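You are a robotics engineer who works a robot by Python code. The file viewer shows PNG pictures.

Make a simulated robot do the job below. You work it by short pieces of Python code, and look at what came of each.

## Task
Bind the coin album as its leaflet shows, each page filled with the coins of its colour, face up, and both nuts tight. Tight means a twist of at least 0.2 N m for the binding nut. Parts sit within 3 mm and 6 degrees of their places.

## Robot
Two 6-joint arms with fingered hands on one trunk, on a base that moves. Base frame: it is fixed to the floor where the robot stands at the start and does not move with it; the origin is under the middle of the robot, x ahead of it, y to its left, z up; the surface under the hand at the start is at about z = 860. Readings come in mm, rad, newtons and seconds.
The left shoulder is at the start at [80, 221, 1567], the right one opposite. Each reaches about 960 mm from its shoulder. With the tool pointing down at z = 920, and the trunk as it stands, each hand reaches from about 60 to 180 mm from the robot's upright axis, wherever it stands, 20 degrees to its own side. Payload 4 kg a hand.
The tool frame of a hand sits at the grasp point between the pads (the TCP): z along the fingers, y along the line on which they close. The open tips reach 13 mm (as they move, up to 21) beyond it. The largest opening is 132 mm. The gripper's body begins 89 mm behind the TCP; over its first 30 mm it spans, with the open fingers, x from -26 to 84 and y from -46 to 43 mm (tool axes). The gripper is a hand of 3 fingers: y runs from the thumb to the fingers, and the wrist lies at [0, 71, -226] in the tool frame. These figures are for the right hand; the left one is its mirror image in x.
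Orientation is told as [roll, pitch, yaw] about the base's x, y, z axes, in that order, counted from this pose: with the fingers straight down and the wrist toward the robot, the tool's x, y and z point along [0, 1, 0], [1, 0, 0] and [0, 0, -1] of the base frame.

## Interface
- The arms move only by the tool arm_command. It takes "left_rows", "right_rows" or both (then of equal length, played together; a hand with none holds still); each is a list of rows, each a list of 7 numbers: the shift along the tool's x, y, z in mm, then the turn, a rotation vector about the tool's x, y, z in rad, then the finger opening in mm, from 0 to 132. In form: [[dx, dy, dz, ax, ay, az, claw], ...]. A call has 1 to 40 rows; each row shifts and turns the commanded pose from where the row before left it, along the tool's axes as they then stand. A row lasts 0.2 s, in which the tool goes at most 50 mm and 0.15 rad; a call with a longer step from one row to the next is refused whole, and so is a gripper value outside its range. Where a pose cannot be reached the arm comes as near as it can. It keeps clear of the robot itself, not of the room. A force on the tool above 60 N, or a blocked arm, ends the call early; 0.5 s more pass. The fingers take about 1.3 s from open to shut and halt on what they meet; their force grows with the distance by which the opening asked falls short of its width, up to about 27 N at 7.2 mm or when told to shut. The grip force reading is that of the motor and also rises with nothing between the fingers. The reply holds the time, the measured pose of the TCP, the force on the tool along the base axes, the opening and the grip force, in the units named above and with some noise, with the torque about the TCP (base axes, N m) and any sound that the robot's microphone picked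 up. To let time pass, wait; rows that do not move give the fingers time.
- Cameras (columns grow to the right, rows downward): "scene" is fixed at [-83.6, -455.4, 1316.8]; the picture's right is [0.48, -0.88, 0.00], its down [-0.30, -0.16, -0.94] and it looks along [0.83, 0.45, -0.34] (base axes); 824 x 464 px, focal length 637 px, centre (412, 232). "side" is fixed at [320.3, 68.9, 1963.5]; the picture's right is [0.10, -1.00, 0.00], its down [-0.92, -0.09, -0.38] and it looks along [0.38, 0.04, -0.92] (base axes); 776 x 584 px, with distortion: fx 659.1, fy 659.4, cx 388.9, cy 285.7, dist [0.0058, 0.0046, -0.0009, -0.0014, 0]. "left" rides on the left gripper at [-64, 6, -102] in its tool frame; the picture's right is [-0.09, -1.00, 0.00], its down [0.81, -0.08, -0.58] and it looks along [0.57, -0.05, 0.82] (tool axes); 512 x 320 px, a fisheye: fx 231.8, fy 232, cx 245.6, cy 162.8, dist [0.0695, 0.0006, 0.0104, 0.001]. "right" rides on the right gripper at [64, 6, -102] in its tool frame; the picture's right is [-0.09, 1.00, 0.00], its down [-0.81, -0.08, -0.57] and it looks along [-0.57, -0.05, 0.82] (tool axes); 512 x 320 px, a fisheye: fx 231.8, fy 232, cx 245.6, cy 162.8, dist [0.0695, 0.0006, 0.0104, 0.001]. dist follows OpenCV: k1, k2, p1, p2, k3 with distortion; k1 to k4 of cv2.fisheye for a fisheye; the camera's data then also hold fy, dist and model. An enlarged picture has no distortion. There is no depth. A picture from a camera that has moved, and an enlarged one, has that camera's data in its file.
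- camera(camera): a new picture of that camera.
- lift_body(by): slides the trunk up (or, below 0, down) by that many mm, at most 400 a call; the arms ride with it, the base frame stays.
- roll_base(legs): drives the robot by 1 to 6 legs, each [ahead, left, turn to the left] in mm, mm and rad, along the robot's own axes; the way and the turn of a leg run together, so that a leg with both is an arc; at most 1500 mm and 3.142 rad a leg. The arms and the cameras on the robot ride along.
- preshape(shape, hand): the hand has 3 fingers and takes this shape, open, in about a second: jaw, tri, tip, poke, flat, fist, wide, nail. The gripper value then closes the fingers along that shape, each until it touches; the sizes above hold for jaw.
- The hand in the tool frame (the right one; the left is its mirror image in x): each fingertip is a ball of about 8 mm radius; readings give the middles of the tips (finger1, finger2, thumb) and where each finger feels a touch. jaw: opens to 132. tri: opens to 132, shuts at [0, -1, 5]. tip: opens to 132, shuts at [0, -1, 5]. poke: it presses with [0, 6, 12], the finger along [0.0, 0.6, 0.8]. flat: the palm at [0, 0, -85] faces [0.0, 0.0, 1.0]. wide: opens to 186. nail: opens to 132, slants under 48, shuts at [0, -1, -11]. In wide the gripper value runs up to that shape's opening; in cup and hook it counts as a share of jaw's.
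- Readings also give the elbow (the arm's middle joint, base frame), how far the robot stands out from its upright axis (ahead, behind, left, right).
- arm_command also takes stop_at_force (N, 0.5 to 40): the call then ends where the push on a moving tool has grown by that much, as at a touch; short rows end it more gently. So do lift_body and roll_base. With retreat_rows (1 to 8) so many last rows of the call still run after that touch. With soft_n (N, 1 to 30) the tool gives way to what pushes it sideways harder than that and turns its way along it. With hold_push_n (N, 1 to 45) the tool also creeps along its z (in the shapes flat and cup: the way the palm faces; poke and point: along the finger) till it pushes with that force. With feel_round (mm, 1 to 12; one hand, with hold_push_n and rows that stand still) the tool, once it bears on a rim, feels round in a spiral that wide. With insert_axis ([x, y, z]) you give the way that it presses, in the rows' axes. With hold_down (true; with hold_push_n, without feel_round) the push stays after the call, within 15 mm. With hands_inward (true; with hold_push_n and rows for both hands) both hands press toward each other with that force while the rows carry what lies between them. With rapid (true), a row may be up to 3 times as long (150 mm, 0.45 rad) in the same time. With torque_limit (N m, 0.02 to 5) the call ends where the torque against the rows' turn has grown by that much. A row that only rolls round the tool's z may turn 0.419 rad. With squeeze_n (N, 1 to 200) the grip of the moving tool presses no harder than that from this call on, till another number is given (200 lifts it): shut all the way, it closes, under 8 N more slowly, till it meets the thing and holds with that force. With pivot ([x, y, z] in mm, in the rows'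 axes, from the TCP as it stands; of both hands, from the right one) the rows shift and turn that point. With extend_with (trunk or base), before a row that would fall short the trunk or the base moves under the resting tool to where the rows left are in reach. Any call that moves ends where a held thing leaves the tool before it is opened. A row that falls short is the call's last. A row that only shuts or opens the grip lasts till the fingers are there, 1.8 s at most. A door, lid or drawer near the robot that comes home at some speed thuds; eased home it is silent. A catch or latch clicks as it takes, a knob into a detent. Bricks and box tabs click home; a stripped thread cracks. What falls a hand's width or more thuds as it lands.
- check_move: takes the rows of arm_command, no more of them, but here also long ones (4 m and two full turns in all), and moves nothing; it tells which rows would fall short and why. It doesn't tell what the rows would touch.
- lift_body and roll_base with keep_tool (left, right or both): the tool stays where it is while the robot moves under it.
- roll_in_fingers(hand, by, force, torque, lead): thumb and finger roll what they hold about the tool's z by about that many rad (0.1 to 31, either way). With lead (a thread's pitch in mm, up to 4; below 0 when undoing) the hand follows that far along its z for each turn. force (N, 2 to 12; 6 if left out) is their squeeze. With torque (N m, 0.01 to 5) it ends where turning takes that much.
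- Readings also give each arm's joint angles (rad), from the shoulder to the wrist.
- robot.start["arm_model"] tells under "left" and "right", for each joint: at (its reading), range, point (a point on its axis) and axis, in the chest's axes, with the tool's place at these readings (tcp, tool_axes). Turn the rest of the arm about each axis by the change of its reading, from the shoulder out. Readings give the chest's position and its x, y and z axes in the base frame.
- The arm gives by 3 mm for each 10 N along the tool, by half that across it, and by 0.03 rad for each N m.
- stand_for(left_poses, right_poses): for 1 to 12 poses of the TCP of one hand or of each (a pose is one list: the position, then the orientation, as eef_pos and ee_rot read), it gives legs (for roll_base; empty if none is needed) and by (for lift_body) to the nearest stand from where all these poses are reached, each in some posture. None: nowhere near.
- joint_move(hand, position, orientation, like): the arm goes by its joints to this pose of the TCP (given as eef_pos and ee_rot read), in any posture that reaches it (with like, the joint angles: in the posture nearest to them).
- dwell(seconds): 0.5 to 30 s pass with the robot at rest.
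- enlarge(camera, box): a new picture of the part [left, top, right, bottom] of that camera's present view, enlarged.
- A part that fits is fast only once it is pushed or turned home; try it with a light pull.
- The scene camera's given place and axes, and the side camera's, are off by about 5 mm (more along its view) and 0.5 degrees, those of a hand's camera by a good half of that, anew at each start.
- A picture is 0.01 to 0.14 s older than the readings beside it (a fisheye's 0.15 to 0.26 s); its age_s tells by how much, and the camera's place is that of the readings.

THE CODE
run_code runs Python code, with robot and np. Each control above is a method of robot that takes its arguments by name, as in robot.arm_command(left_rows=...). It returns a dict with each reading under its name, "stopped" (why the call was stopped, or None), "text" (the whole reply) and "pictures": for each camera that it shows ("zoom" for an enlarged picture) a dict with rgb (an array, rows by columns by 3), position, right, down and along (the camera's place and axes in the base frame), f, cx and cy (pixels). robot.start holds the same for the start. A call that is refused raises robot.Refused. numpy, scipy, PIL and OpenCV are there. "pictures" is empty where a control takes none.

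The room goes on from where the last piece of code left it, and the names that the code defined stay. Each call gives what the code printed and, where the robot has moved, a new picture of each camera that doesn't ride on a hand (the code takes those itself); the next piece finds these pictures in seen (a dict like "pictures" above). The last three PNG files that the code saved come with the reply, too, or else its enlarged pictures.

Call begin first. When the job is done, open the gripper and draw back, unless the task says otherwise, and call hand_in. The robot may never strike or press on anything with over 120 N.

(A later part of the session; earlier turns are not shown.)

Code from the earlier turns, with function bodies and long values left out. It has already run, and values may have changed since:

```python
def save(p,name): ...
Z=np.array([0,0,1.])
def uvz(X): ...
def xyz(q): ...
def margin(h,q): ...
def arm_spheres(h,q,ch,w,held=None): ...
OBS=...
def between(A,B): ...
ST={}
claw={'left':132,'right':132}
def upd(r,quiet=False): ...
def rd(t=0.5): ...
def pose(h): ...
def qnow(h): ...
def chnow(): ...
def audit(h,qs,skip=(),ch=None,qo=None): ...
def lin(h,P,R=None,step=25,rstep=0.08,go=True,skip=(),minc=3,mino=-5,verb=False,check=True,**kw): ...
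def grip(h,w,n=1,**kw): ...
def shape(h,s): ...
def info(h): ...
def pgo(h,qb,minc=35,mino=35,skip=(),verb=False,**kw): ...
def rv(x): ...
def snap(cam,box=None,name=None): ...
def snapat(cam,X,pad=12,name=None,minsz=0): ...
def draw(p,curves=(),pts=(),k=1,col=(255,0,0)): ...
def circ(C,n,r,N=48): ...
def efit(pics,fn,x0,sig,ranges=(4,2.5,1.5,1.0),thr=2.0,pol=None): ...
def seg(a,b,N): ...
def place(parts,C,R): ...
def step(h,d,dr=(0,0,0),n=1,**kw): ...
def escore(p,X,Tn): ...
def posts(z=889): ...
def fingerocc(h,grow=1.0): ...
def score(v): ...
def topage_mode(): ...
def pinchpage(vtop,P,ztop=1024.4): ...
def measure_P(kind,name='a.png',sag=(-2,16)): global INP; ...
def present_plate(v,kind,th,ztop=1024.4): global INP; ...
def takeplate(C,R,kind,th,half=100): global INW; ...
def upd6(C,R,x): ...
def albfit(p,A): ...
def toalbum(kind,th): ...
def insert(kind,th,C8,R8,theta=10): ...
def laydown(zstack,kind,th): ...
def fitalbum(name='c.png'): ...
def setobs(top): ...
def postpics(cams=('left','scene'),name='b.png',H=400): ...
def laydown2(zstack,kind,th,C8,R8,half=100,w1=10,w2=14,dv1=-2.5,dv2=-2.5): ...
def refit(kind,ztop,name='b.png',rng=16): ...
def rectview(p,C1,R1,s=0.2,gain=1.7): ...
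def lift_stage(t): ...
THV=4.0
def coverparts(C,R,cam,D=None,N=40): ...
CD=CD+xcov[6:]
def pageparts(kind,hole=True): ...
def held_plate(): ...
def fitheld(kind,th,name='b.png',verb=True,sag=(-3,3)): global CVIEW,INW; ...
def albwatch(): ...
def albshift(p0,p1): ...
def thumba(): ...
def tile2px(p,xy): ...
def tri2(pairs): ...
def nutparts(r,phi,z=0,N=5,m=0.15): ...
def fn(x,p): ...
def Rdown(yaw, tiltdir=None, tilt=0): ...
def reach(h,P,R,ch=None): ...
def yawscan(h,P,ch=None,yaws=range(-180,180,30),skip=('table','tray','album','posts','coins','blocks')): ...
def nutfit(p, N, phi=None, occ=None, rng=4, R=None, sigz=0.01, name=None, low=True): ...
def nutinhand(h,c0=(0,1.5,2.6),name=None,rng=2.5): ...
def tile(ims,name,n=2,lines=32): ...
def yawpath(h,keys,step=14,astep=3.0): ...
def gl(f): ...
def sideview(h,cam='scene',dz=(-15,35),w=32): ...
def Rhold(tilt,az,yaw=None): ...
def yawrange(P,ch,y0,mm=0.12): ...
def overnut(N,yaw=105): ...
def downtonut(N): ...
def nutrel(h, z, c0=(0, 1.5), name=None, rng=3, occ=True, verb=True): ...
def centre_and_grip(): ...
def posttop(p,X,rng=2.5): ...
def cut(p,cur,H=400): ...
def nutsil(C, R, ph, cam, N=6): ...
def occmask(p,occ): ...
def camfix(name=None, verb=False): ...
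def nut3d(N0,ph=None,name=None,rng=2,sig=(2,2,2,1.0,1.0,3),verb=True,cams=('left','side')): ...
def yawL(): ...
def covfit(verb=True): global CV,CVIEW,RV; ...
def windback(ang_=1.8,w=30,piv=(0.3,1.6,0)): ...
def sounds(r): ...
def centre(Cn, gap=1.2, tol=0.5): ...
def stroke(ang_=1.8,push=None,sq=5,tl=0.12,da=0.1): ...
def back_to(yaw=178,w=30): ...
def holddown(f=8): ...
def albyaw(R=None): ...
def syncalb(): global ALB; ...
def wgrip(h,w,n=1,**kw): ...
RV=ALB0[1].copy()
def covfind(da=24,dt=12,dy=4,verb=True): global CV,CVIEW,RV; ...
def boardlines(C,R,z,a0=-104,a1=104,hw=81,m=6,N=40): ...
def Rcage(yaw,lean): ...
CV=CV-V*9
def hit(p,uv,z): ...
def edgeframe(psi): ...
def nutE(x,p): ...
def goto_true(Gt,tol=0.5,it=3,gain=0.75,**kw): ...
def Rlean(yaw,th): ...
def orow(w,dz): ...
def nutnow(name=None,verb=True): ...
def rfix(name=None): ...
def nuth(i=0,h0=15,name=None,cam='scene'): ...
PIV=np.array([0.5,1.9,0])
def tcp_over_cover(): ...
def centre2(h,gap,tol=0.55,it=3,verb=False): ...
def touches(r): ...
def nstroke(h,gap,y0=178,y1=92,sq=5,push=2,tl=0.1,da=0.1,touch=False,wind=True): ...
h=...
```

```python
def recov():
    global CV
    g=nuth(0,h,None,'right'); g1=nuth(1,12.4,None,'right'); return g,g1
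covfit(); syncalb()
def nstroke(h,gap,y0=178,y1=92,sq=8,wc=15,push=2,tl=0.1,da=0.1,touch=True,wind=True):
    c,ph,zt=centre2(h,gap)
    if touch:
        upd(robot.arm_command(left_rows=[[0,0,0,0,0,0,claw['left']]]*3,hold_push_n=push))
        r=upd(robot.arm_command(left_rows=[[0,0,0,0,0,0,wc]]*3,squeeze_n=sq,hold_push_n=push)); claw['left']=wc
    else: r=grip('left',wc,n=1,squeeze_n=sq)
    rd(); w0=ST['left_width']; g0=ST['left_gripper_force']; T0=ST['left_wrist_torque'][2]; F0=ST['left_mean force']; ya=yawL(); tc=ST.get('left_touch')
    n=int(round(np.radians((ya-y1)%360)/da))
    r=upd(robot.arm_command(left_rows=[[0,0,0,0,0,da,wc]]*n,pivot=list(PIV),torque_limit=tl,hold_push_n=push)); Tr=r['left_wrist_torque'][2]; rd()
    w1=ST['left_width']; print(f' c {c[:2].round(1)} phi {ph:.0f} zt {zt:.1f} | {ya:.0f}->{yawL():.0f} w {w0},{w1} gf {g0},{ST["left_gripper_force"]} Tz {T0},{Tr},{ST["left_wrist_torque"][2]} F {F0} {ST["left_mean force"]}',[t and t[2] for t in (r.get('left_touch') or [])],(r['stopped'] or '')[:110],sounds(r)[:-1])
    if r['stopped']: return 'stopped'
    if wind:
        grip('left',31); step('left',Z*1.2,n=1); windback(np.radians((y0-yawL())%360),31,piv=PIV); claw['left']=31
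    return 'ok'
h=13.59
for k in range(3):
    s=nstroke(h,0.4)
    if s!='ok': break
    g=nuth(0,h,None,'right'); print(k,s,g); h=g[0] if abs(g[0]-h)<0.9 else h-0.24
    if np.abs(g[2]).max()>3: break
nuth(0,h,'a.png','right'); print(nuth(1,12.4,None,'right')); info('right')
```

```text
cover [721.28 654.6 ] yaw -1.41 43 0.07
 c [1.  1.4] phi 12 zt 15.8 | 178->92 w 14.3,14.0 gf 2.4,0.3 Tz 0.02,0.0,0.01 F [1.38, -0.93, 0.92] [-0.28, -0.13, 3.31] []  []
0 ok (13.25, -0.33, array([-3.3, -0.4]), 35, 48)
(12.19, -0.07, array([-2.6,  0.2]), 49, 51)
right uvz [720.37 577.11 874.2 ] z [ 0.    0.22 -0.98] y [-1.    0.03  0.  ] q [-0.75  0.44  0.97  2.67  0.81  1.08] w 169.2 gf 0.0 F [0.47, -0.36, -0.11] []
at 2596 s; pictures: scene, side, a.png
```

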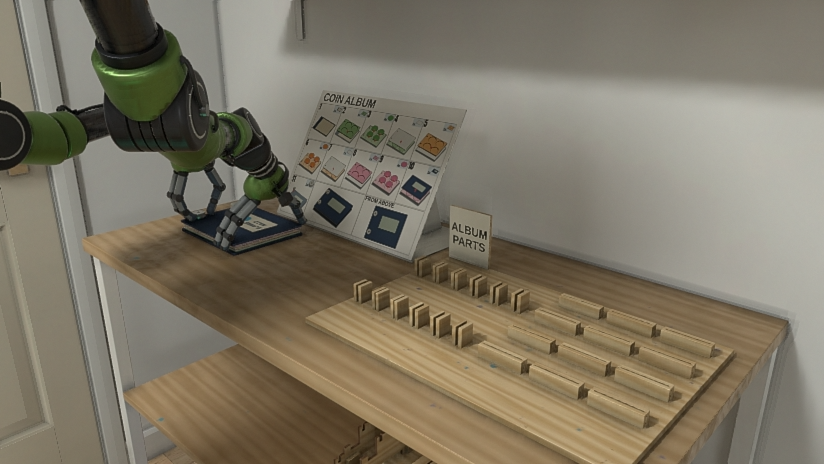

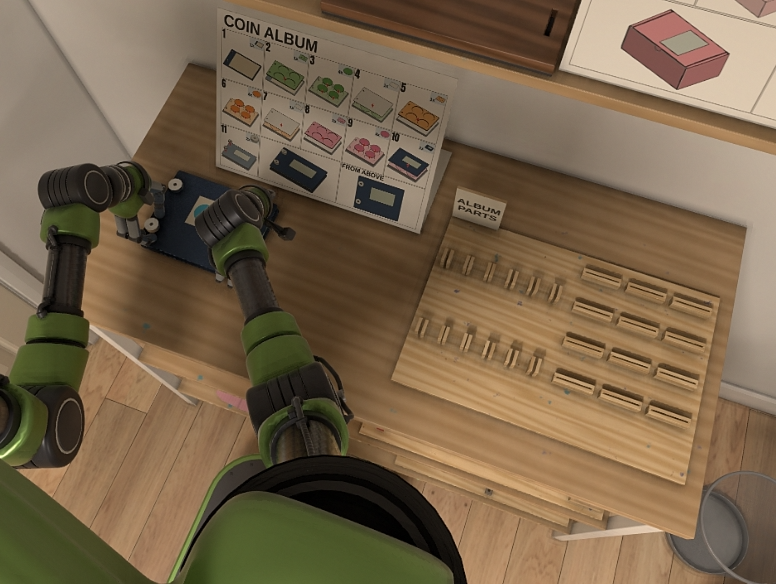

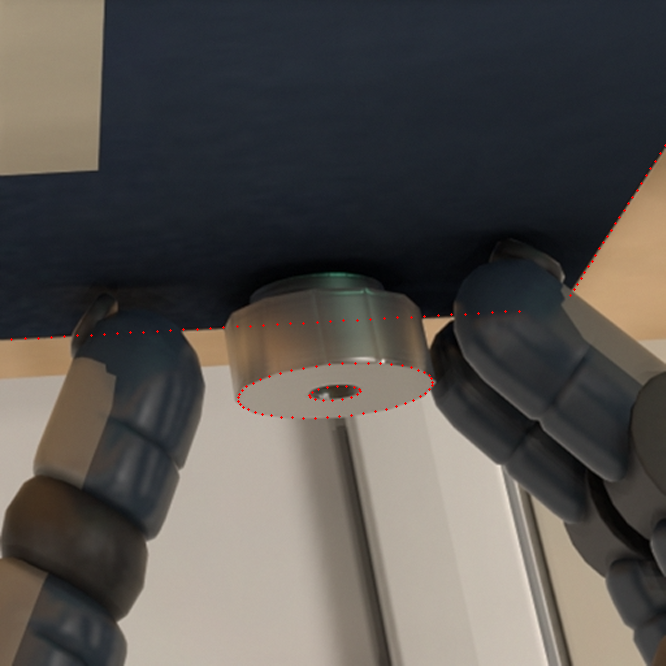

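```python
CV=CV+RV[:,0]*(-2.8); syncalb(); h=13.3
print(centre2(h,0.5,verb=True))
ims=[]
for wc in (20,16,12.5):
    r=upd(robot.arm_command(left_rows=[[0,0,0,0,0,0,wc]]*2,squeeze_n=10)); claw['left']=wc
    for k in range(3):
        r=robot.arm_command(left_rows=[[0,0,0,0,0,0,wc]]*2); print(wc,r['left_width'],r['left_gripper_force'],r['left_contact_force'],r['left_wrist_torque'],r.get('left_touch'),r['t'])
    upd(r); ims.append(snap('left',[190,110,310,230])['rgb'])
grip('left',31); rd(); tile(ims,'a.png',n=3,lines=0); print(nuth(0,h,None,'right'))
```

```text
c [-2.8  1.3 -0.2] zt 13.1 phi 12.0
   c [-0.5  1.8  0.8] zt 14.1 phi 11.0
   c [1.4 1.5 2.9] zt 16.2 phi 9.0
(array([1.44, 1.45, 2.94]), np.float64(8.539600827640315), np.float64(16.2388013408123))
20 20.6 3.2 [-0.3, 0.5, 0.2] [0.02, 0.02, 0.0] [[-6.7, 10.9, 4.9], [5.9, 13.3, 5.9], [-1.0, -10.7, 4.3]] 2601.6
20 20.5 2.7 [-0.3, -0.9, 0.6] [-0.01, -0.02, -0.01] [[-7.5, 11.2, 5.6], [5.7, 13.5, 5.0], [0.0, -11.4, 4.0]] 2602.2
20 19.6 1.2 [-0.4, -0.4, 0.5] [-0.01, 0.01, -0.04] [None, [5.4, 13.3, 5.5], None] 2603.2
16 18.6 6.7 [-0.5, 0.5, 0.5] [-0.02, 0.03, 0.03] [[-7.3, 11.0, 5.2], [7.2, 12.1, 5.3], [-0.1, -11.5, 2.5]] 2604.6
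16 18.6 6.9 [-0.2, -0.3, -0.2] [0.02, -0.01, 0.03] [[-6.9, 10.8, 5.3], [6.7, 11.9, 5.4], [0.4, -11.3, 3.4]] 2605.1
16 18.6 7.3 [0.0, -0.3, 0.4] [0.01, 0.02, 0.01] [[-6.8, 10.9, 5.2], [6.9, 12.0, 5.5], [0.1, -11.2, 3.3]] 2605.6
12.5 18.6 7.2 [0.2, -0.9, 0.4] [0.02, -0.01, 0.02] [[-7.1, 10.2, 5.0], [6.7, 12.1, 5.7], [0.1, -10.6, 1.9]] 2606.7
12.5 18.6 7.1 [-1.0, 0.0, 0.1] [-0.02, 0.01, 0.03] [[-7.0, 10.5, 4.4], [7.2, 12.0, 4.7], [0.5, -10.1, 3.4]] 2607.2
12.5 18.6 6.9 [-0.5, 0.0, -0.2] [0.01, 0.0, 0.0] [[-6.8, 11.8, 5.1], [7.4, 11.6, 4.8], [-0.4, -11.3, 3.4]] 2607.7
(13.22, -0.31, array([-0.9, -0.2]), 34, 52)
at 2609 s; pictures: scene, side, a.png
```

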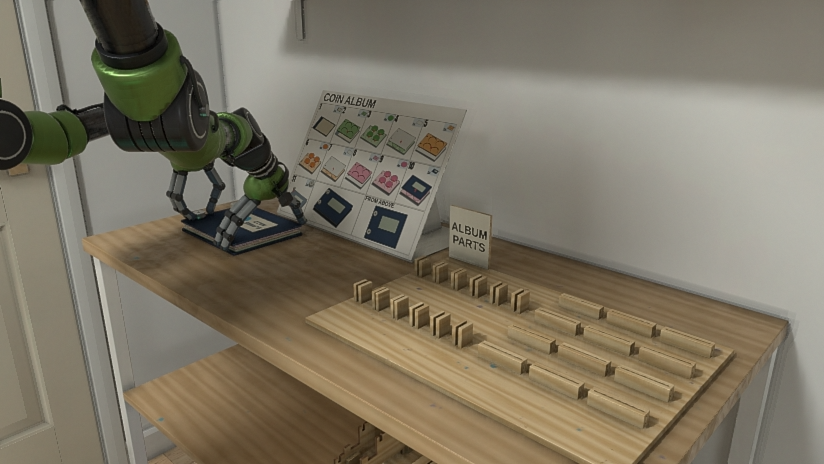

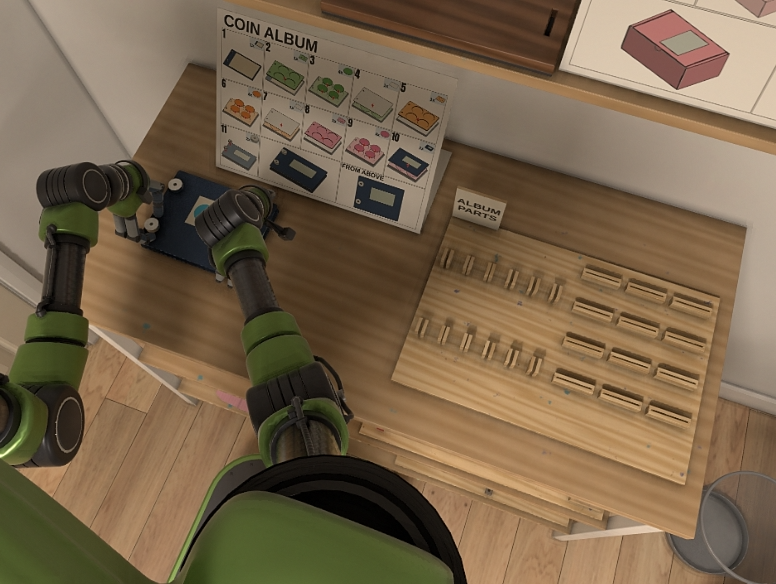

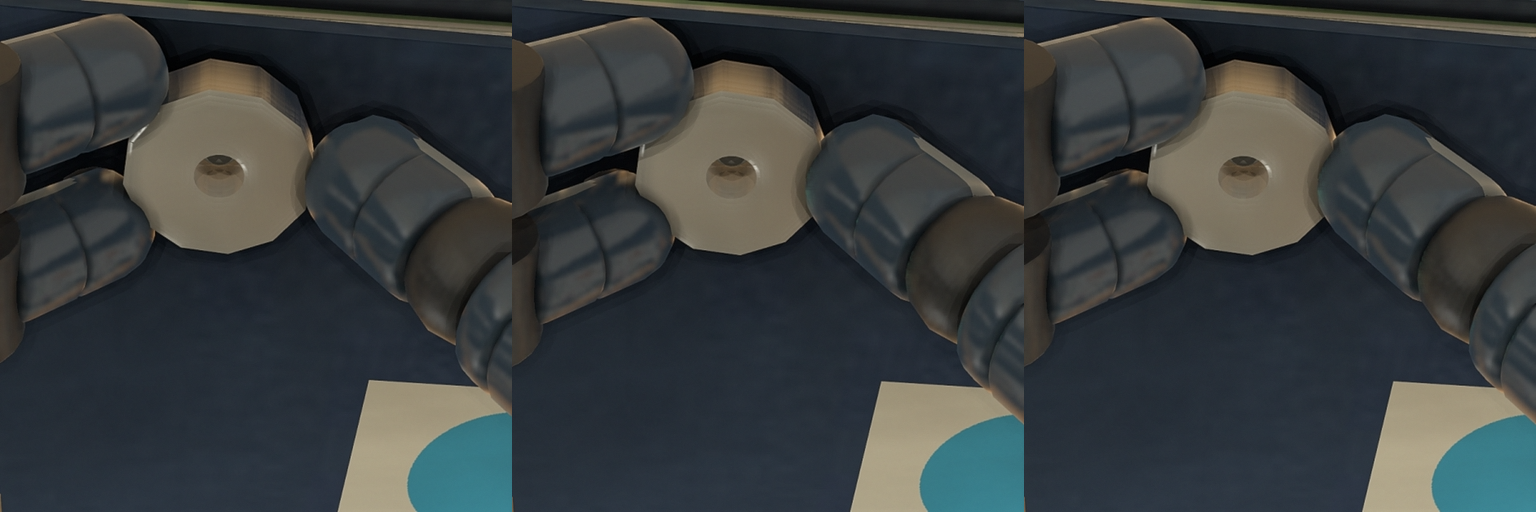

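```python
def show_r(r,tag=''):
    t=r.get('left_touch'); print(tag,'t',r['t'],'w',r['left_width'],'gf',r['left_gripper_force'],'F',r['left_contact_force'],'T',r['left_wrist_torque'],'z',r['left_eef_pos'][2],[x and x[2] for x in t] if t else None,'RF',r['right_contact_force'],(r['stopped'] or '')[:90],sounds(r)[:-1])
h=13.22
print(centre2(h,0.5,verb=True,it=4))
wc=14
r=upd(robot.arm_command(left_rows=[[0,0,0,0,0,0,wc]]*3,squeeze_n=10)); claw['left']=wc; show_r(r,'grip')
for k in range(5):
    r=upd(robot.arm_command(left_rows=[[0,0,0,0,0,0.1,wc]]*3,pivot=list(PIV),torque_limit=0.12)); show_r(r,k)
    if r['stopped']: break
rd(); save(snap('left',[190,110,310,230]),'a.png')
grip('left',31); step('left',Z*1.0,n=1); windback(np.radians((178-yawL())%360),31,piv=PIV); claw['left']=31
print(nuth(0,h,None,'right'))
```

```text
c [0.1 1.6 1.9] zt 15.1 phi 13.0
(array([0.12, 1.6 , 1.93]), np.float64(13.149349172833245), np.float64(15.147033952746483))
grip t 2611.4 w 15.3 gf 6.5 F [2.1, -1.3, 2.4] T [-0.02, -0.01, 0.01] z 900.4 [7.4, 8.9, 4.2] RF [0.5, 0.9, 0.3]  []
0 t 2612.6 w 14.1 gf 1.1 F [1.2, 0.2, 0.5] T [0.03, 0.02, 0.01] z 898.9 [4.8, None, 3.5] RF [0.4, -0.1, -0.1]  []
1 t 2613.8 w 13.6 gf 1.0 F [0.1, 0.1, 1.1] T [-0.01, 0.01, 0.0] z 899.3 [None, 4.5, 3.7] RF [-0.3, -0.3, 0.1]  []
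2 t 2614.9 w 11.3 gf 0.7 F [-1.0, 0.1, 0.5] T [0.0, 0.0, -0.02] z 899.3 [None, 5.4, 4.9] RF [0.5, -0.6, -0.6]  []
3 t 2616.1 w 13.3 gf 0.5 F [2.3, -1.0, 1.0] T [-0.01, -0.01, -0.03] z 899.7 [5.1, 5.4, 4.7] RF [0.6, 0.2, -0.1]  []
4 t 2617.7 w 11.2 gf 0.5 F [-1.0, -0.3, -0.4] T [0.0, 0.02, -0.01] z 899.8 [5.7, 6.0, 5.3] RF [0.4, 0.3, -0.6]  []
(13.08, -0.19, array([ 0.1, -0.5]), 41, 53)
at 2623 s; pictures: scene, side, a.png
```

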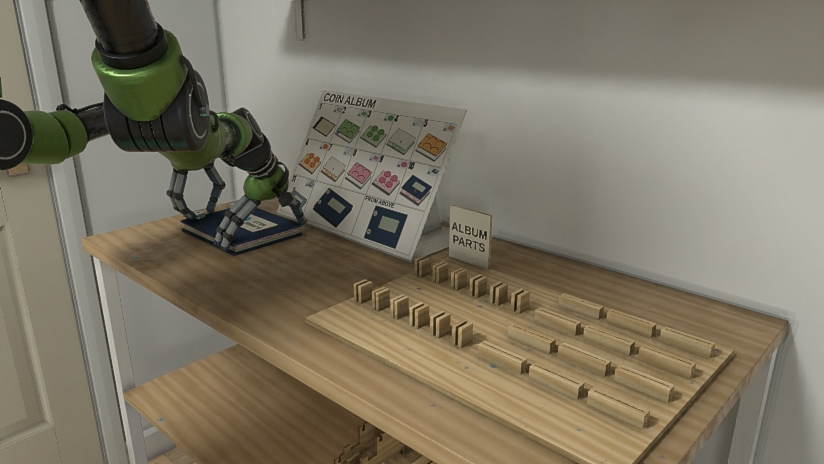

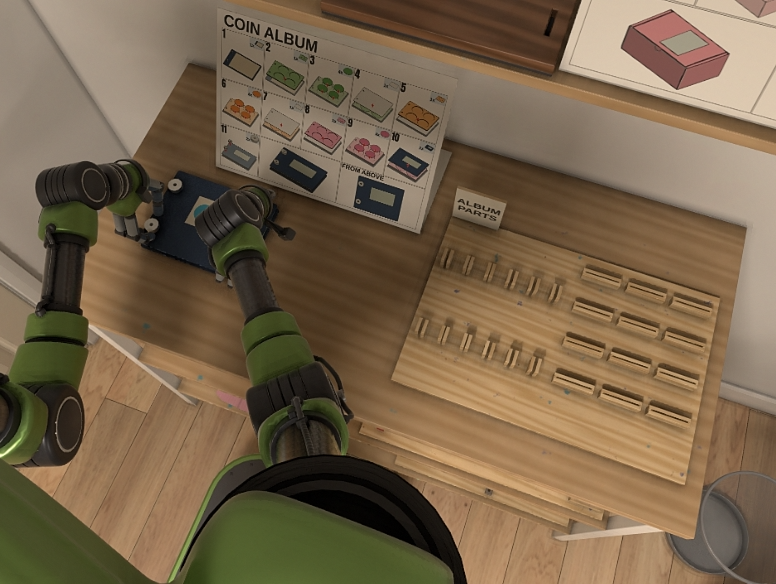

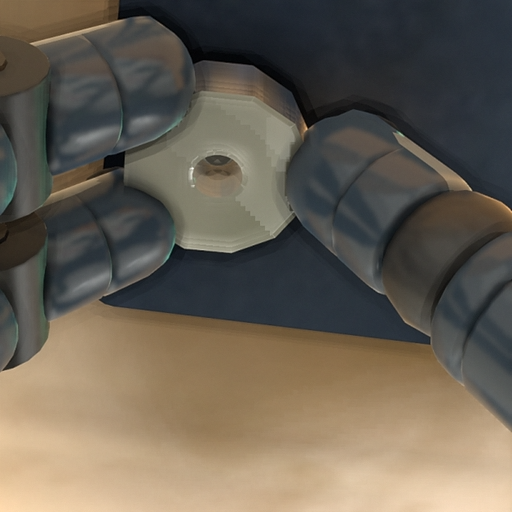

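```python
r=step('left',Z*35,n=4); rd()
r=upd(robot.preshape(shape='flat',hand='left')); print(r['left_fingertips'],r['left_width']); claw['left']=132
ims=[]
def lview():
    P,R=pose('left'); return snapat('right',np.array([P+xyz([s1*50,s2*20,z_]) for s1 in (-1,1) for s2 in (-1,1) for z_ in (-30,50)]),0)['rgb']
ims.append(lview())
for w in (70,20):
    r=upd(robot.arm_command(left_rows=[[0,0,0,0,0,0,w]]*2)); claw['left']=w; rd(); print(w,ST['left_fingertips'],ST['left_width'],ST['left_gripper_force']); ims.append(lview())
tile(ims,'a.png',n=3,lines=0)
```

```text
[[-12.0, 23.6, 16.0], [11.8, 22.9, 16.4], [0.0, 22.0, 1.9]] 0.1
70 [[-11.7, 25.8, 16.7], [12.3, 25.4, 16.7], [-0.1, 23.9, 1.1]] 0.1 0.0
20 [[-11.7, 25.8, 16.7], [12.3, 25.4, 16.7], [-0.3, 24.9, 0.5]] 0.1 0.1
at 2638 s; pictures: scene, side, a.png
```

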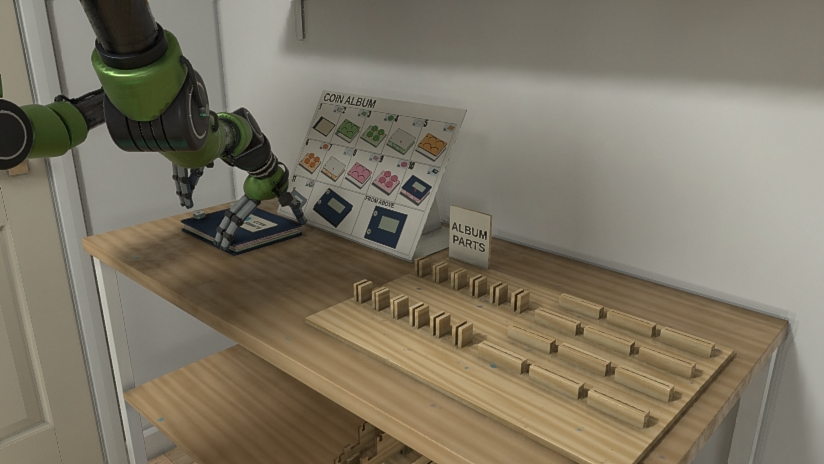

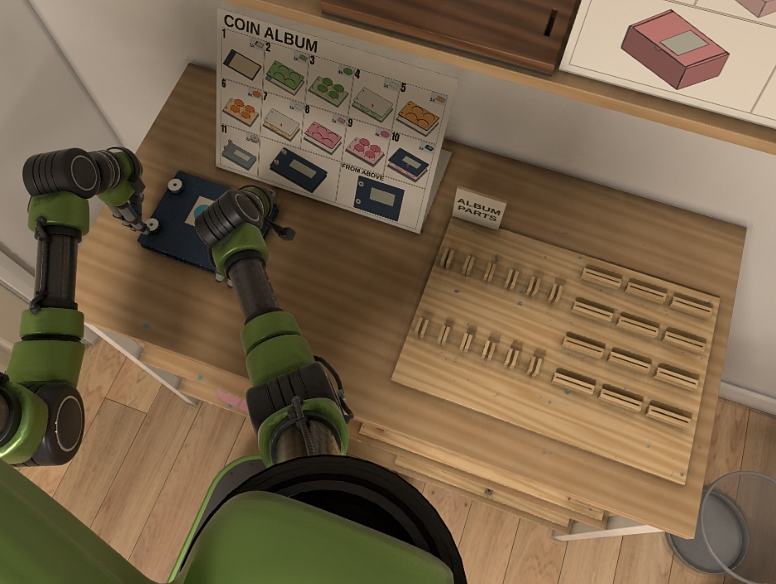

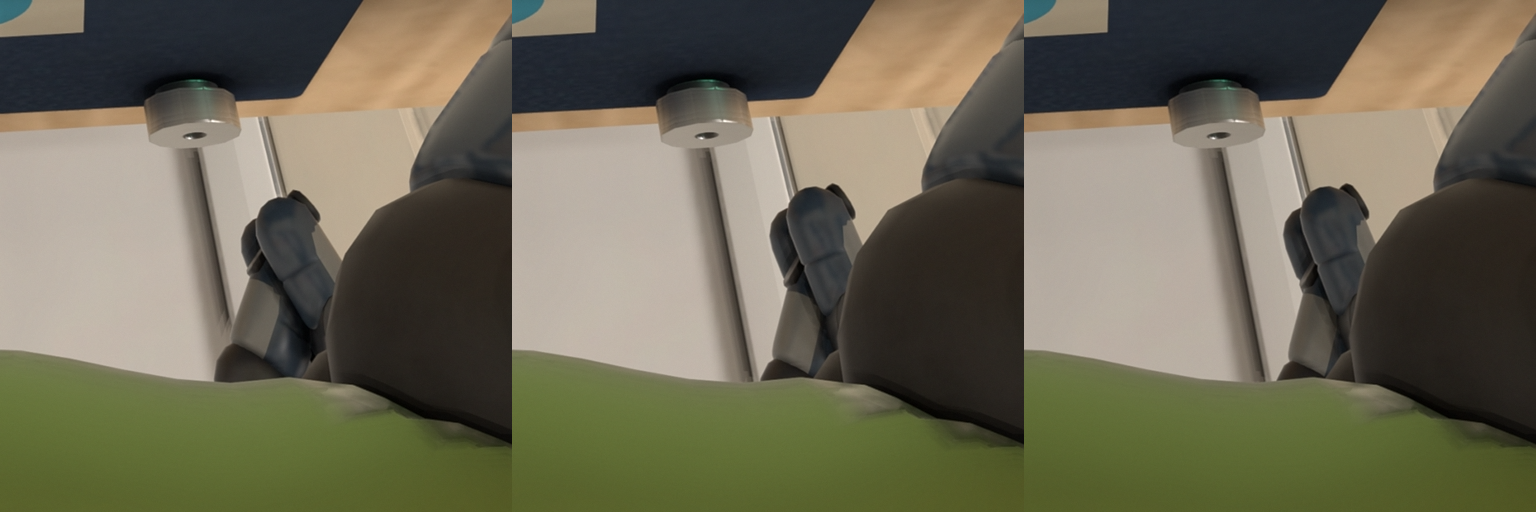

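```python
shape('left','jaw'); grip('left',32); rd(); info('left')
covfit(); print(nuth(0,13,None,'right'))
PX=posts(897.9)
def Rtilt(yaw,th): return Rlean(yaw,th)     # th>0: thumb side lower
LQ={i:[(y,reach('left',PX[i],Rtilt(y,4))[0]) for y in (-60,-75,-90,-105,-120) if reach('left',PX[i],Rtilt(y,4))] for i in (0,1)}
for i in LQ: print(i,[(y,margin('left',q).min().round(2)) for y,q in LQ[i]])
def Rgen(yaw,th,lean):
    R=Rlean(yaw,th); return rv(RV[:,1]*np.radians(lean))@R
for yaw,tip,th in ((180,(0,-84,10),3),(165,(0,-84,10),3),(150,(0,-84,10),3),(195,(0,-84,10),3),(0,(0,84,10),-3),(-20,(12,84,10),-3),(-40,(12,84,10),-3)):
  for lean in (0,10,-10):
    R=Rgen(yaw+albyaw(),th,lean); E=CV+RV@np.array([90,-81,0]); E[2]=864; P=E-R@np.array(tip)
    for q in reach('right',P,R):
        S=arm_spheres('right',q,chnow(),130,None)
        cl={k:[int(between(S,arm_spheres('left',ql,chnow(),30,None))[0]) for y,ql in v] for k,v in LQ.items()}
        print(yaw,lean,uvz(R[:,2]),q,round(margin('right',q).min(),2),audit('right',[q])['body'],cl)
```

```text
left uvz [680.85 748.77 935.8 ] z [ 0.01 -0.   -1.  ] y [-1.    0.04 -0.01] q [ 0.38 -0.03  1.79  0.3  -1.12  2.68] w 31.9 gf 0.2 F [-0.21, -0.09, 0.31] []
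  cover [721.03 657.08] yaw -1.59 58 0.07
(13.03, -0.18, array([-1.2, -0.7]), 52, 49)
0 [(-60, np.float64(0.21)), (-75, np.float64(0.35)), (-90, np.float64(0.49)), (-105, np.float64(0.64)), (-120, np.float64(0.76))]
1 [(-60, np.float64(0.29)), (-75, np.float64(0.42)), (-90, np.float64(0.55)), (-105, np.float64(0.69)), (-120, np.float64(0.82))]
180 0 [-0.05  0.   -1.  ] [-1.04  0.24  1.3   2.55  1.25  1.18] 0.31 24.7 {0: [-25, -26, -22, -20, -19], 1: [-5, -8, -13, -20, -22]}
180 10 [-0.05  0.17 -0.98] [-1.    0.13  1.43  2.63  1.11  1.2 ] 0.23 24.6 {0: [15, 14, 16, 20, 23], 1: [26, 22, 21, 20, 19]}
180 -10 [-0.06 -0.17 -0.98] [-1.08  0.35  1.12  2.48  1.35  1.16] 0.38 37.7 {0: [-64, -60, -57, -61, -60], 1: [-21, -30, -44, -54, -60]}
165 0 [-0.05  0.01 -1.  ] [-1.07  0.34  1.15  2.5   1.38  1.45] 0.36 37.8 {0: [-58, -54, -54, -57, -54], 1: [-21, -32, -45, -54, -58]}
165 10 [-0.05  0.19 -0.98] [-1.03  0.23  1.32  2.58  1.27  1.46] 0.28 25.5 {0: [-19, -18, -14, -15, -12], 1: [-2, -4, -11, -16, -18]}
165 -10 [-0.05 -0.16 -0.99] [-1.11  0.48  0.9   2.43  1.44  1.45] 0.43 40.2 {0: [-77, -70, -82, -88, -86], 1: [-27, -42, -57, -70, -78]}
150 0 [-0.04  0.03 -1.  ] [-1.08  0.47  0.95  2.5   1.48  1.7 ] 0.37 44.2 {0: [-69, -81, -89, -87, -78], 1: [-43, -58, -72, -83, -86]}
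150 10 [-0.04  0.2  -0.98] [-1.04  0.33  1.19  2.57  1.41  1.7 ] 0.29 41.0 {0: [-44, -44, -49, -48, -42], 1: [-24, -37, -47, -53, -52]}
150 -10 [-0.05 -0.15 -0.99] [-1.11  0.68  0.53  2.42  1.48  1.77] 0.44 21.8 {0: [-74, -71, -82, -89, -86], 1: [-34, -42, -56, -69, -79]}
195 0 [-0.05 -0.01 -1.  ] [-0.99  0.15  1.41  2.67  1.11  0.87] 0.2 24.8 {0: [11, 10, 12, 15, 18], 1: [21, 17, 18, 13, 12]}
195 10 [-0.05  0.16 -0.99] [-0.94  0.06  1.5   2.75  0.95  0.89] 0.11 33.3 {0: [53, 51, 52, 56, 60], 1: [59, 55, 54, 55, 55]}
195 -10 [-0.06 -0.19 -0.98] [-1.04  0.26  1.28  2.59  1.24  0.85] 0.28 27.8 {0: [-30, -29, -25, -27, -24], 1: [-9, -11, -21, -28, -29]}
0 0 [-0.05  0.   -1.  ] [-0.82  0.52  0.84 -2.58  1.87 -2.27] 0.14 70.8 {0: [6, 4, 8, 9, 15], 1: [0, -4, -4, 0, 5]}
0 10 [-0.05  0.17 -0.98] [-0.76  0.41  1.01 -2.5   1.86 -2.38] 0.15 74.5 {0: [46, 44, 45, 50, 56], 1: [40, 35, 34, 37, 43]}
0 -10 [-0.06 -0.17 -0.98] [-0.86  0.7   0.52 -2.66  1.82 -2.21] 0.19 72.3 {0: [-30, -30, -30, -28, -21], 1: [-34, -38, -37, -32, -32]}
-20 0 [-0.05  0.02 -1.  ] [-0.81  0.48  0.92 -2.45  1.7  -1.98] 0.31 70.9 {0: [16, 13, 16, 20, 25], 1: [10, 5, 4, 7, 14]}
-20 10 [-0.04  0.19 -0.98] [-0.75  0.38  1.06 -2.35  1.68 -2.09] 0.32 75.0 {0: [50, 52, 54, 56, 59], 1: [51, 45, 44, 46, 52]}
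-20 -10 [-0.05 -0.15 -0.99] [-0.86  0.62  0.66 -2.54  1.67 -1.91] 0.32 68.5 {0: [-22, -23, -20, -19, -13], 1: [-26, -31, -31, -26, -22]}
-40 0 [-0.04  0.03 -1.  ] [-0.82  0.48  0.92 -2.38  1.47 -1.72] 0.48 70.1 {0: [13, 10, 12, 15, 22], 1: [8, 2, 1, 4, 11]}
-40 10 [-0.03  0.21 -0.98] [-0.76  0.37  1.07 -2.26  1.46 -1.83] 0.55 74.5 {0: [32, 38, 38, 39, 43], 1: [48, 43, 39, 38, 38]}
-40 -10 [-0.04 -0.14 -0.99] [-0.86  0.62  0.66 -2.49  1.44 -1.64] 0.37 67.2 {0: [-25, -26, -22, -21, -16], 1: [-27, -33, -34, -29, -24]}
at 2642 s; pictures: scene, side, 3111_zoom.png, 3112_zoom.png
```

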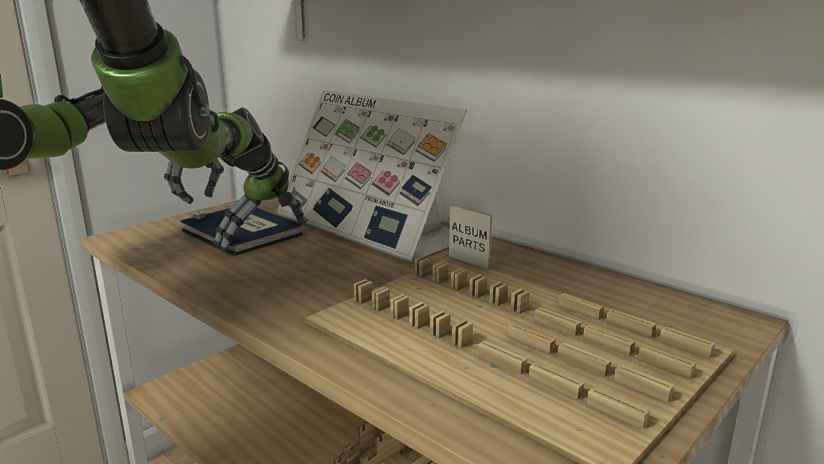

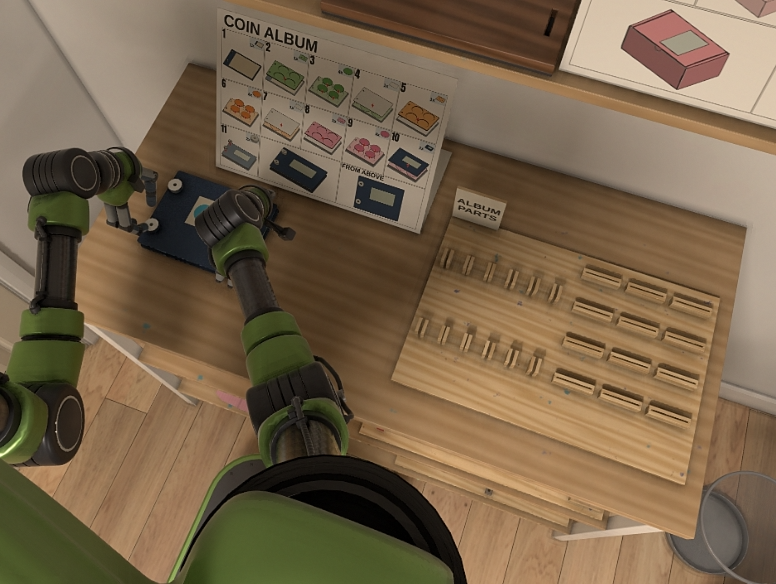

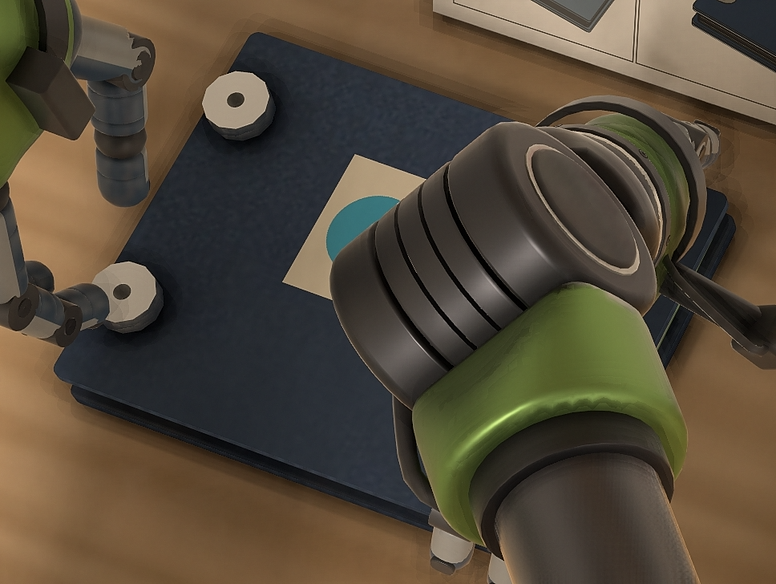

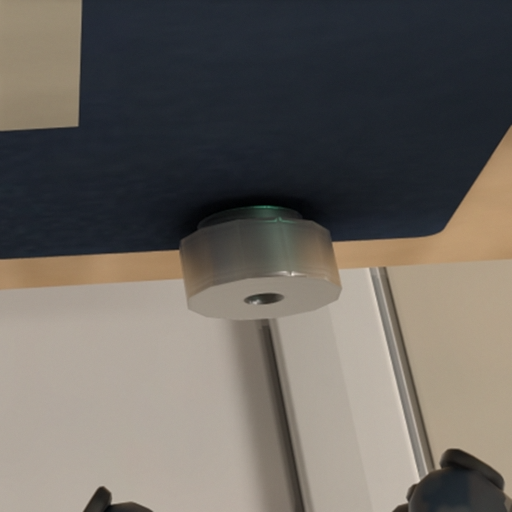

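```python
CV=CV+RV@np.array([-0.5,-0.3,0]); syncalb(); OBS['posts']=(OBS['posts'][0],OBS['posts'][1][:2]+[897])
PX=posts(897.9); TH=4
qA=reach('left',PX[0]+xyz([0,45,75]),Rtilt(-62,TH))[0]; print(qA)
lin('left',PX[0]+xyz([0,45,75]),pose('left')[1],minc=10); rd()
pgo('left',qA,minc=25,mino=25,verb=True); rd(); info('left')
lin('left',PX[0]+xyz([0,0,22]),Rtilt(-62,TH),minc=3,mino=10,verb=True); rd(); info('left')
dl=camfix('a.png',verb=True)
save(snapat('right',circ(PX[0]+Z*10,Z,45),0),'b.png')
```

```text
[ 0.29  0.22  1.6  -0.65 -1.89 -1.56]
jgo left 54 {'room': (63.8, 'posts', 10), 'other': (93.3, (23, 3)), 'body': 98.0, 'margin': 0.11, 'minJ6': 1.25}
left uvz [682.4  792.09 971.2 ] z [ 0.03 -0.06 -1.  ] y [ 0.47 -0.88  0.07] q [ 0.29  0.23  1.59 -0.65 -1.9  -1.56] w 31.9 gf 0.1 F [-0.08, 0.07, -0.33] []
lin left 4 {'room': (12.3, 'posts', 6), 'other': (49.7, (24, 3)), 'body': 124.3, 'margin': 0.13, 'minJ6': 1.84} [ 0.19  0.19  1.49 -0.62 -1.84 -1.39]
left uvz [677.84 744.39 918.4 ] z [ 0.02 -0.06 -1.  ] y [ 0.47 -0.88  0.07] q [ 0.19  0.17  1.51 -0.62 -1.84 -1.4 ] w 31.9 gf 0.1 F [-0.01, 0.09, -0.19] []
  camfix [ 0.8   0.51  1.38 -0.   -0.   -0.02] 64 256 0.05
at 2658 s; pictures: scene, side, a.png, b.png
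```

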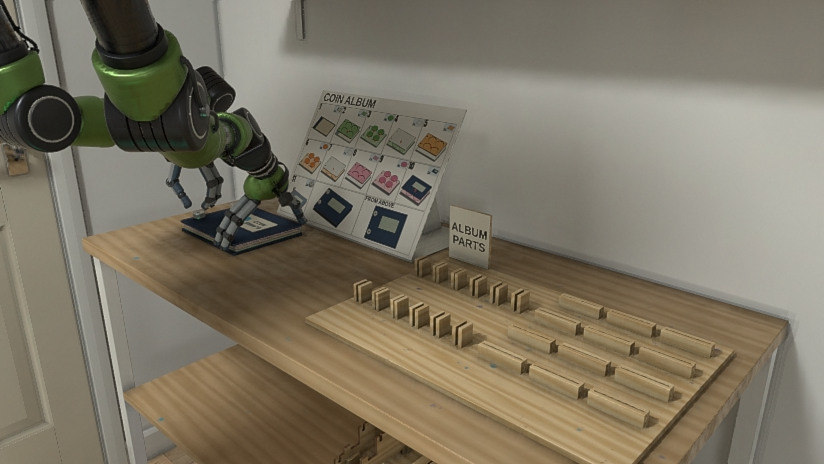

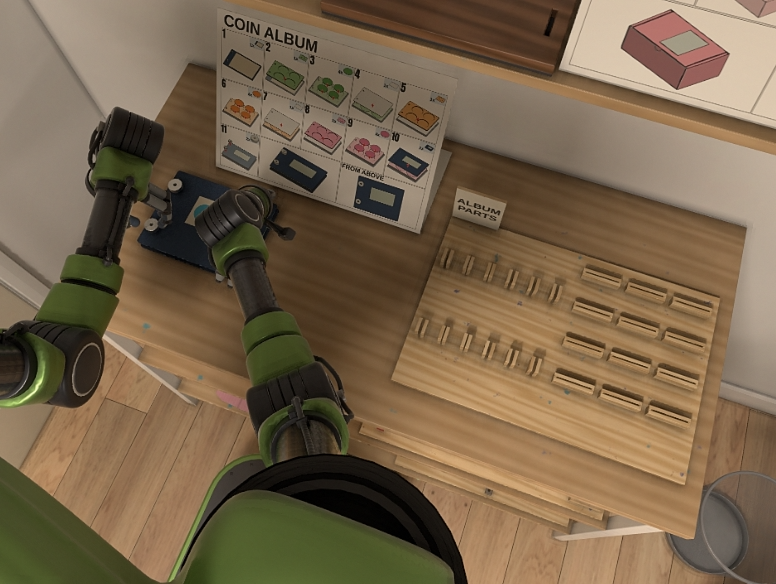

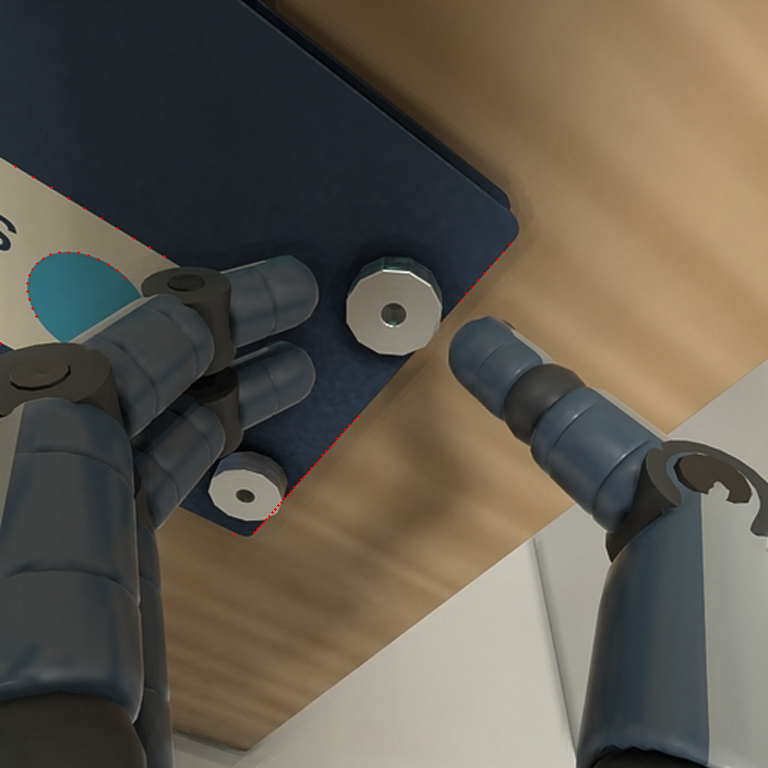

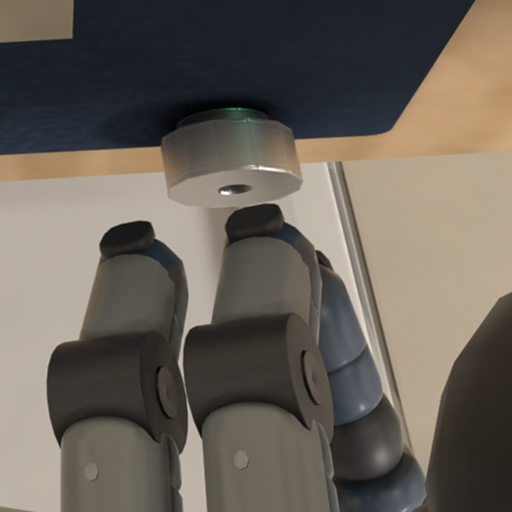

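```python
def toolincover(name=None,verb=False):
    # tool pose in the cover's frame, from the left camera
    p=snap('left',[100,15,390,305]); P,R=p['P'],p['R']
    nuts=np.array([np.r_[CV+RV@np.array([-88,t,7]),17] for t in(-45,45)])
    occ=np.vstack([fingerocc('left',2.0),nuts,np.r_[P-R[:,2]*125,52][None],arm_spheres('right',qnow('right'),chnow(),min(ST['right_width'],170),None)])
    def mask(X):
        d=X-p['position']; L=np.linalg.norm(d,axis=1); d=d/L[:,None]; w=occ[:,:3]-p['position']; al=d@w.T
        return ((np.linalg.norm(w[None]-al[...,None]*d[:,None],axis=2)<occ[:,3])&(al>0)&(al<L[:,None]+8)).any(1)
    p['mask']=mask; o=(np.array(p['position'])-CV)@RV; hw=CD[2]
    parts=[seg([CD[0],-hw+6,0],[CD[0],hw-6,0],70),seg([-98,-hw,0],[20,-hw,0],60),seg([-98,hw,0],[20,hw,0],60)]+coverparts(CV,RV,p['position'])[4:]
    if o[1]<-hw: parts[1]=seg([-98,-hw,-THV],[20,-hw,-THV],60)
    if o[1]>hw: parts[2]=seg([-98,hw,-THV],[20,hw,-THV],60)
    if o[0]<CD[0]: parts[0]=seg([CD[0],-hw+6,-THV],[CD[0],hw-6,-THV],70)
    C0=CV+RV@np.array([-88,0,0]); parts=[(q[0]+np.array([88,0,0]),q[1]) for q in parts]
    fn=lambda x,p: place(parts,*upd6(C0,RV,x))
    X,Tn=fn(np.zeros(6),p); k=~mask(X)
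    best=max((escore(p,X[k]+RV@np.array([a,t,1.2]),Tn[k]),a,t) for a in np.arange(-4,4.1,1) for t in np.arange(-4,4.1,1))
    x,inf=efit([p],fn,np.array([best[1],best[2],1.2,0,0,0.]),[3,3,3,0.15,0.15,1.0],ranges=(1.5,1.0,0.6),thr=1.0); C,Rc=upd6(C0,RV,x)
    if verb: print('  fit',x,inf['inl'],inf['n'],inf['med'])
    if name: X=fn(x,p)[0]; save(draw(p,[X[~mask(X)]],k=1.5),name)
    return Rc.T@(P-C)-np.array([88,0,0]),Rc.T@R
def nut_in_tool(h,zt,name=None):
    P,R=pose('left'); N0=P-Z*(zt-h)+R@np.array([0.3,1.6,0])*np.array([1,1,0])
    p=snapat('left',circ(N0,Z,24),1); P,R=p['P'],p['R']; N0=P-Z*(zt-h)+R@np.array([0.3,1.6,0])*np.array([1,1,0])
    N,ph,inf=nutfit(p,N0,occ=fingerocc('left',0.3),rng=3.5,name=name)
    return N-P,np.degrees(ph),inf['inl']
def centre3(h,zgoal,tol=0.6,ztol=0.3,it=5,verb=True):
    for k in range(it):
        pc,Rc=toolincover(); zt=pc[2]; d,ph,inl=nut_in_tool(h,zt); R=pose('left')[1]
        e=d-R@np.array([0.3,1.6,4.5]); e[2]=zgoal-zt
        if verb: print('   TCP in cover',pc.round(2),'err',uvz(e).round(1),'phi',round(ph),inl)
        if (np.abs(e[:2]).max()<tol and abs(e[2])<ztol) or k==it-1: break
        step('left',e*np.array([0.7,0.7,0.8]),n=max(2,int(abs(e[2])/3))); rd()
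    return pc,e,ph
print(toolincover('a.png',True)[0])
h=13.05
centre3(h,21,tol=1.0,ztol=1.5); centre3(h,16.5,ztol=0.8)
save(snapat('right',circ(PX[0]-Z*5,Z,35),0),'b.png'); save(snapat('scene',circ(PX[0]-Z*5,Z,35),0),'c.png')
```

```text
fit [ 1.25 -2.4   2.75 -0.01 -0.02  0.14] 93 326 0.13
[-86.82 -42.76  33.7 ]
   TCP in cover [-86.82 -42.76  33.7 ] err [ -1.4   2.9 -12.7] phi 13 53
   TCP in cover [-89.01 -43.14  23.37] err [-0.9  0.8 -2.4] phi 15 89
   TCP in cover [-89.26 -47.4   23.09] err [ 0.8  0.2 -2.1] phi 15 103
   TCP in cover [-89.65 -43.17  20.79] err [-0.9  0.5  0.2] phi 12 56
   TCP in cover [-88.87 -46.42  22.06] err [-0.2  0.8 -5.6] phi 16 107
   TCP in cover [-89.9  -43.49  15.17] err [-0.4 -0.1  1.3] phi 8 55
   TCP in cover [-90.   -43.35  16.61] err [-0.4 -0.2 -0.1] phi 12 59
at 2664 s; pictures: scene, side, a.png, b.png, c.png
```

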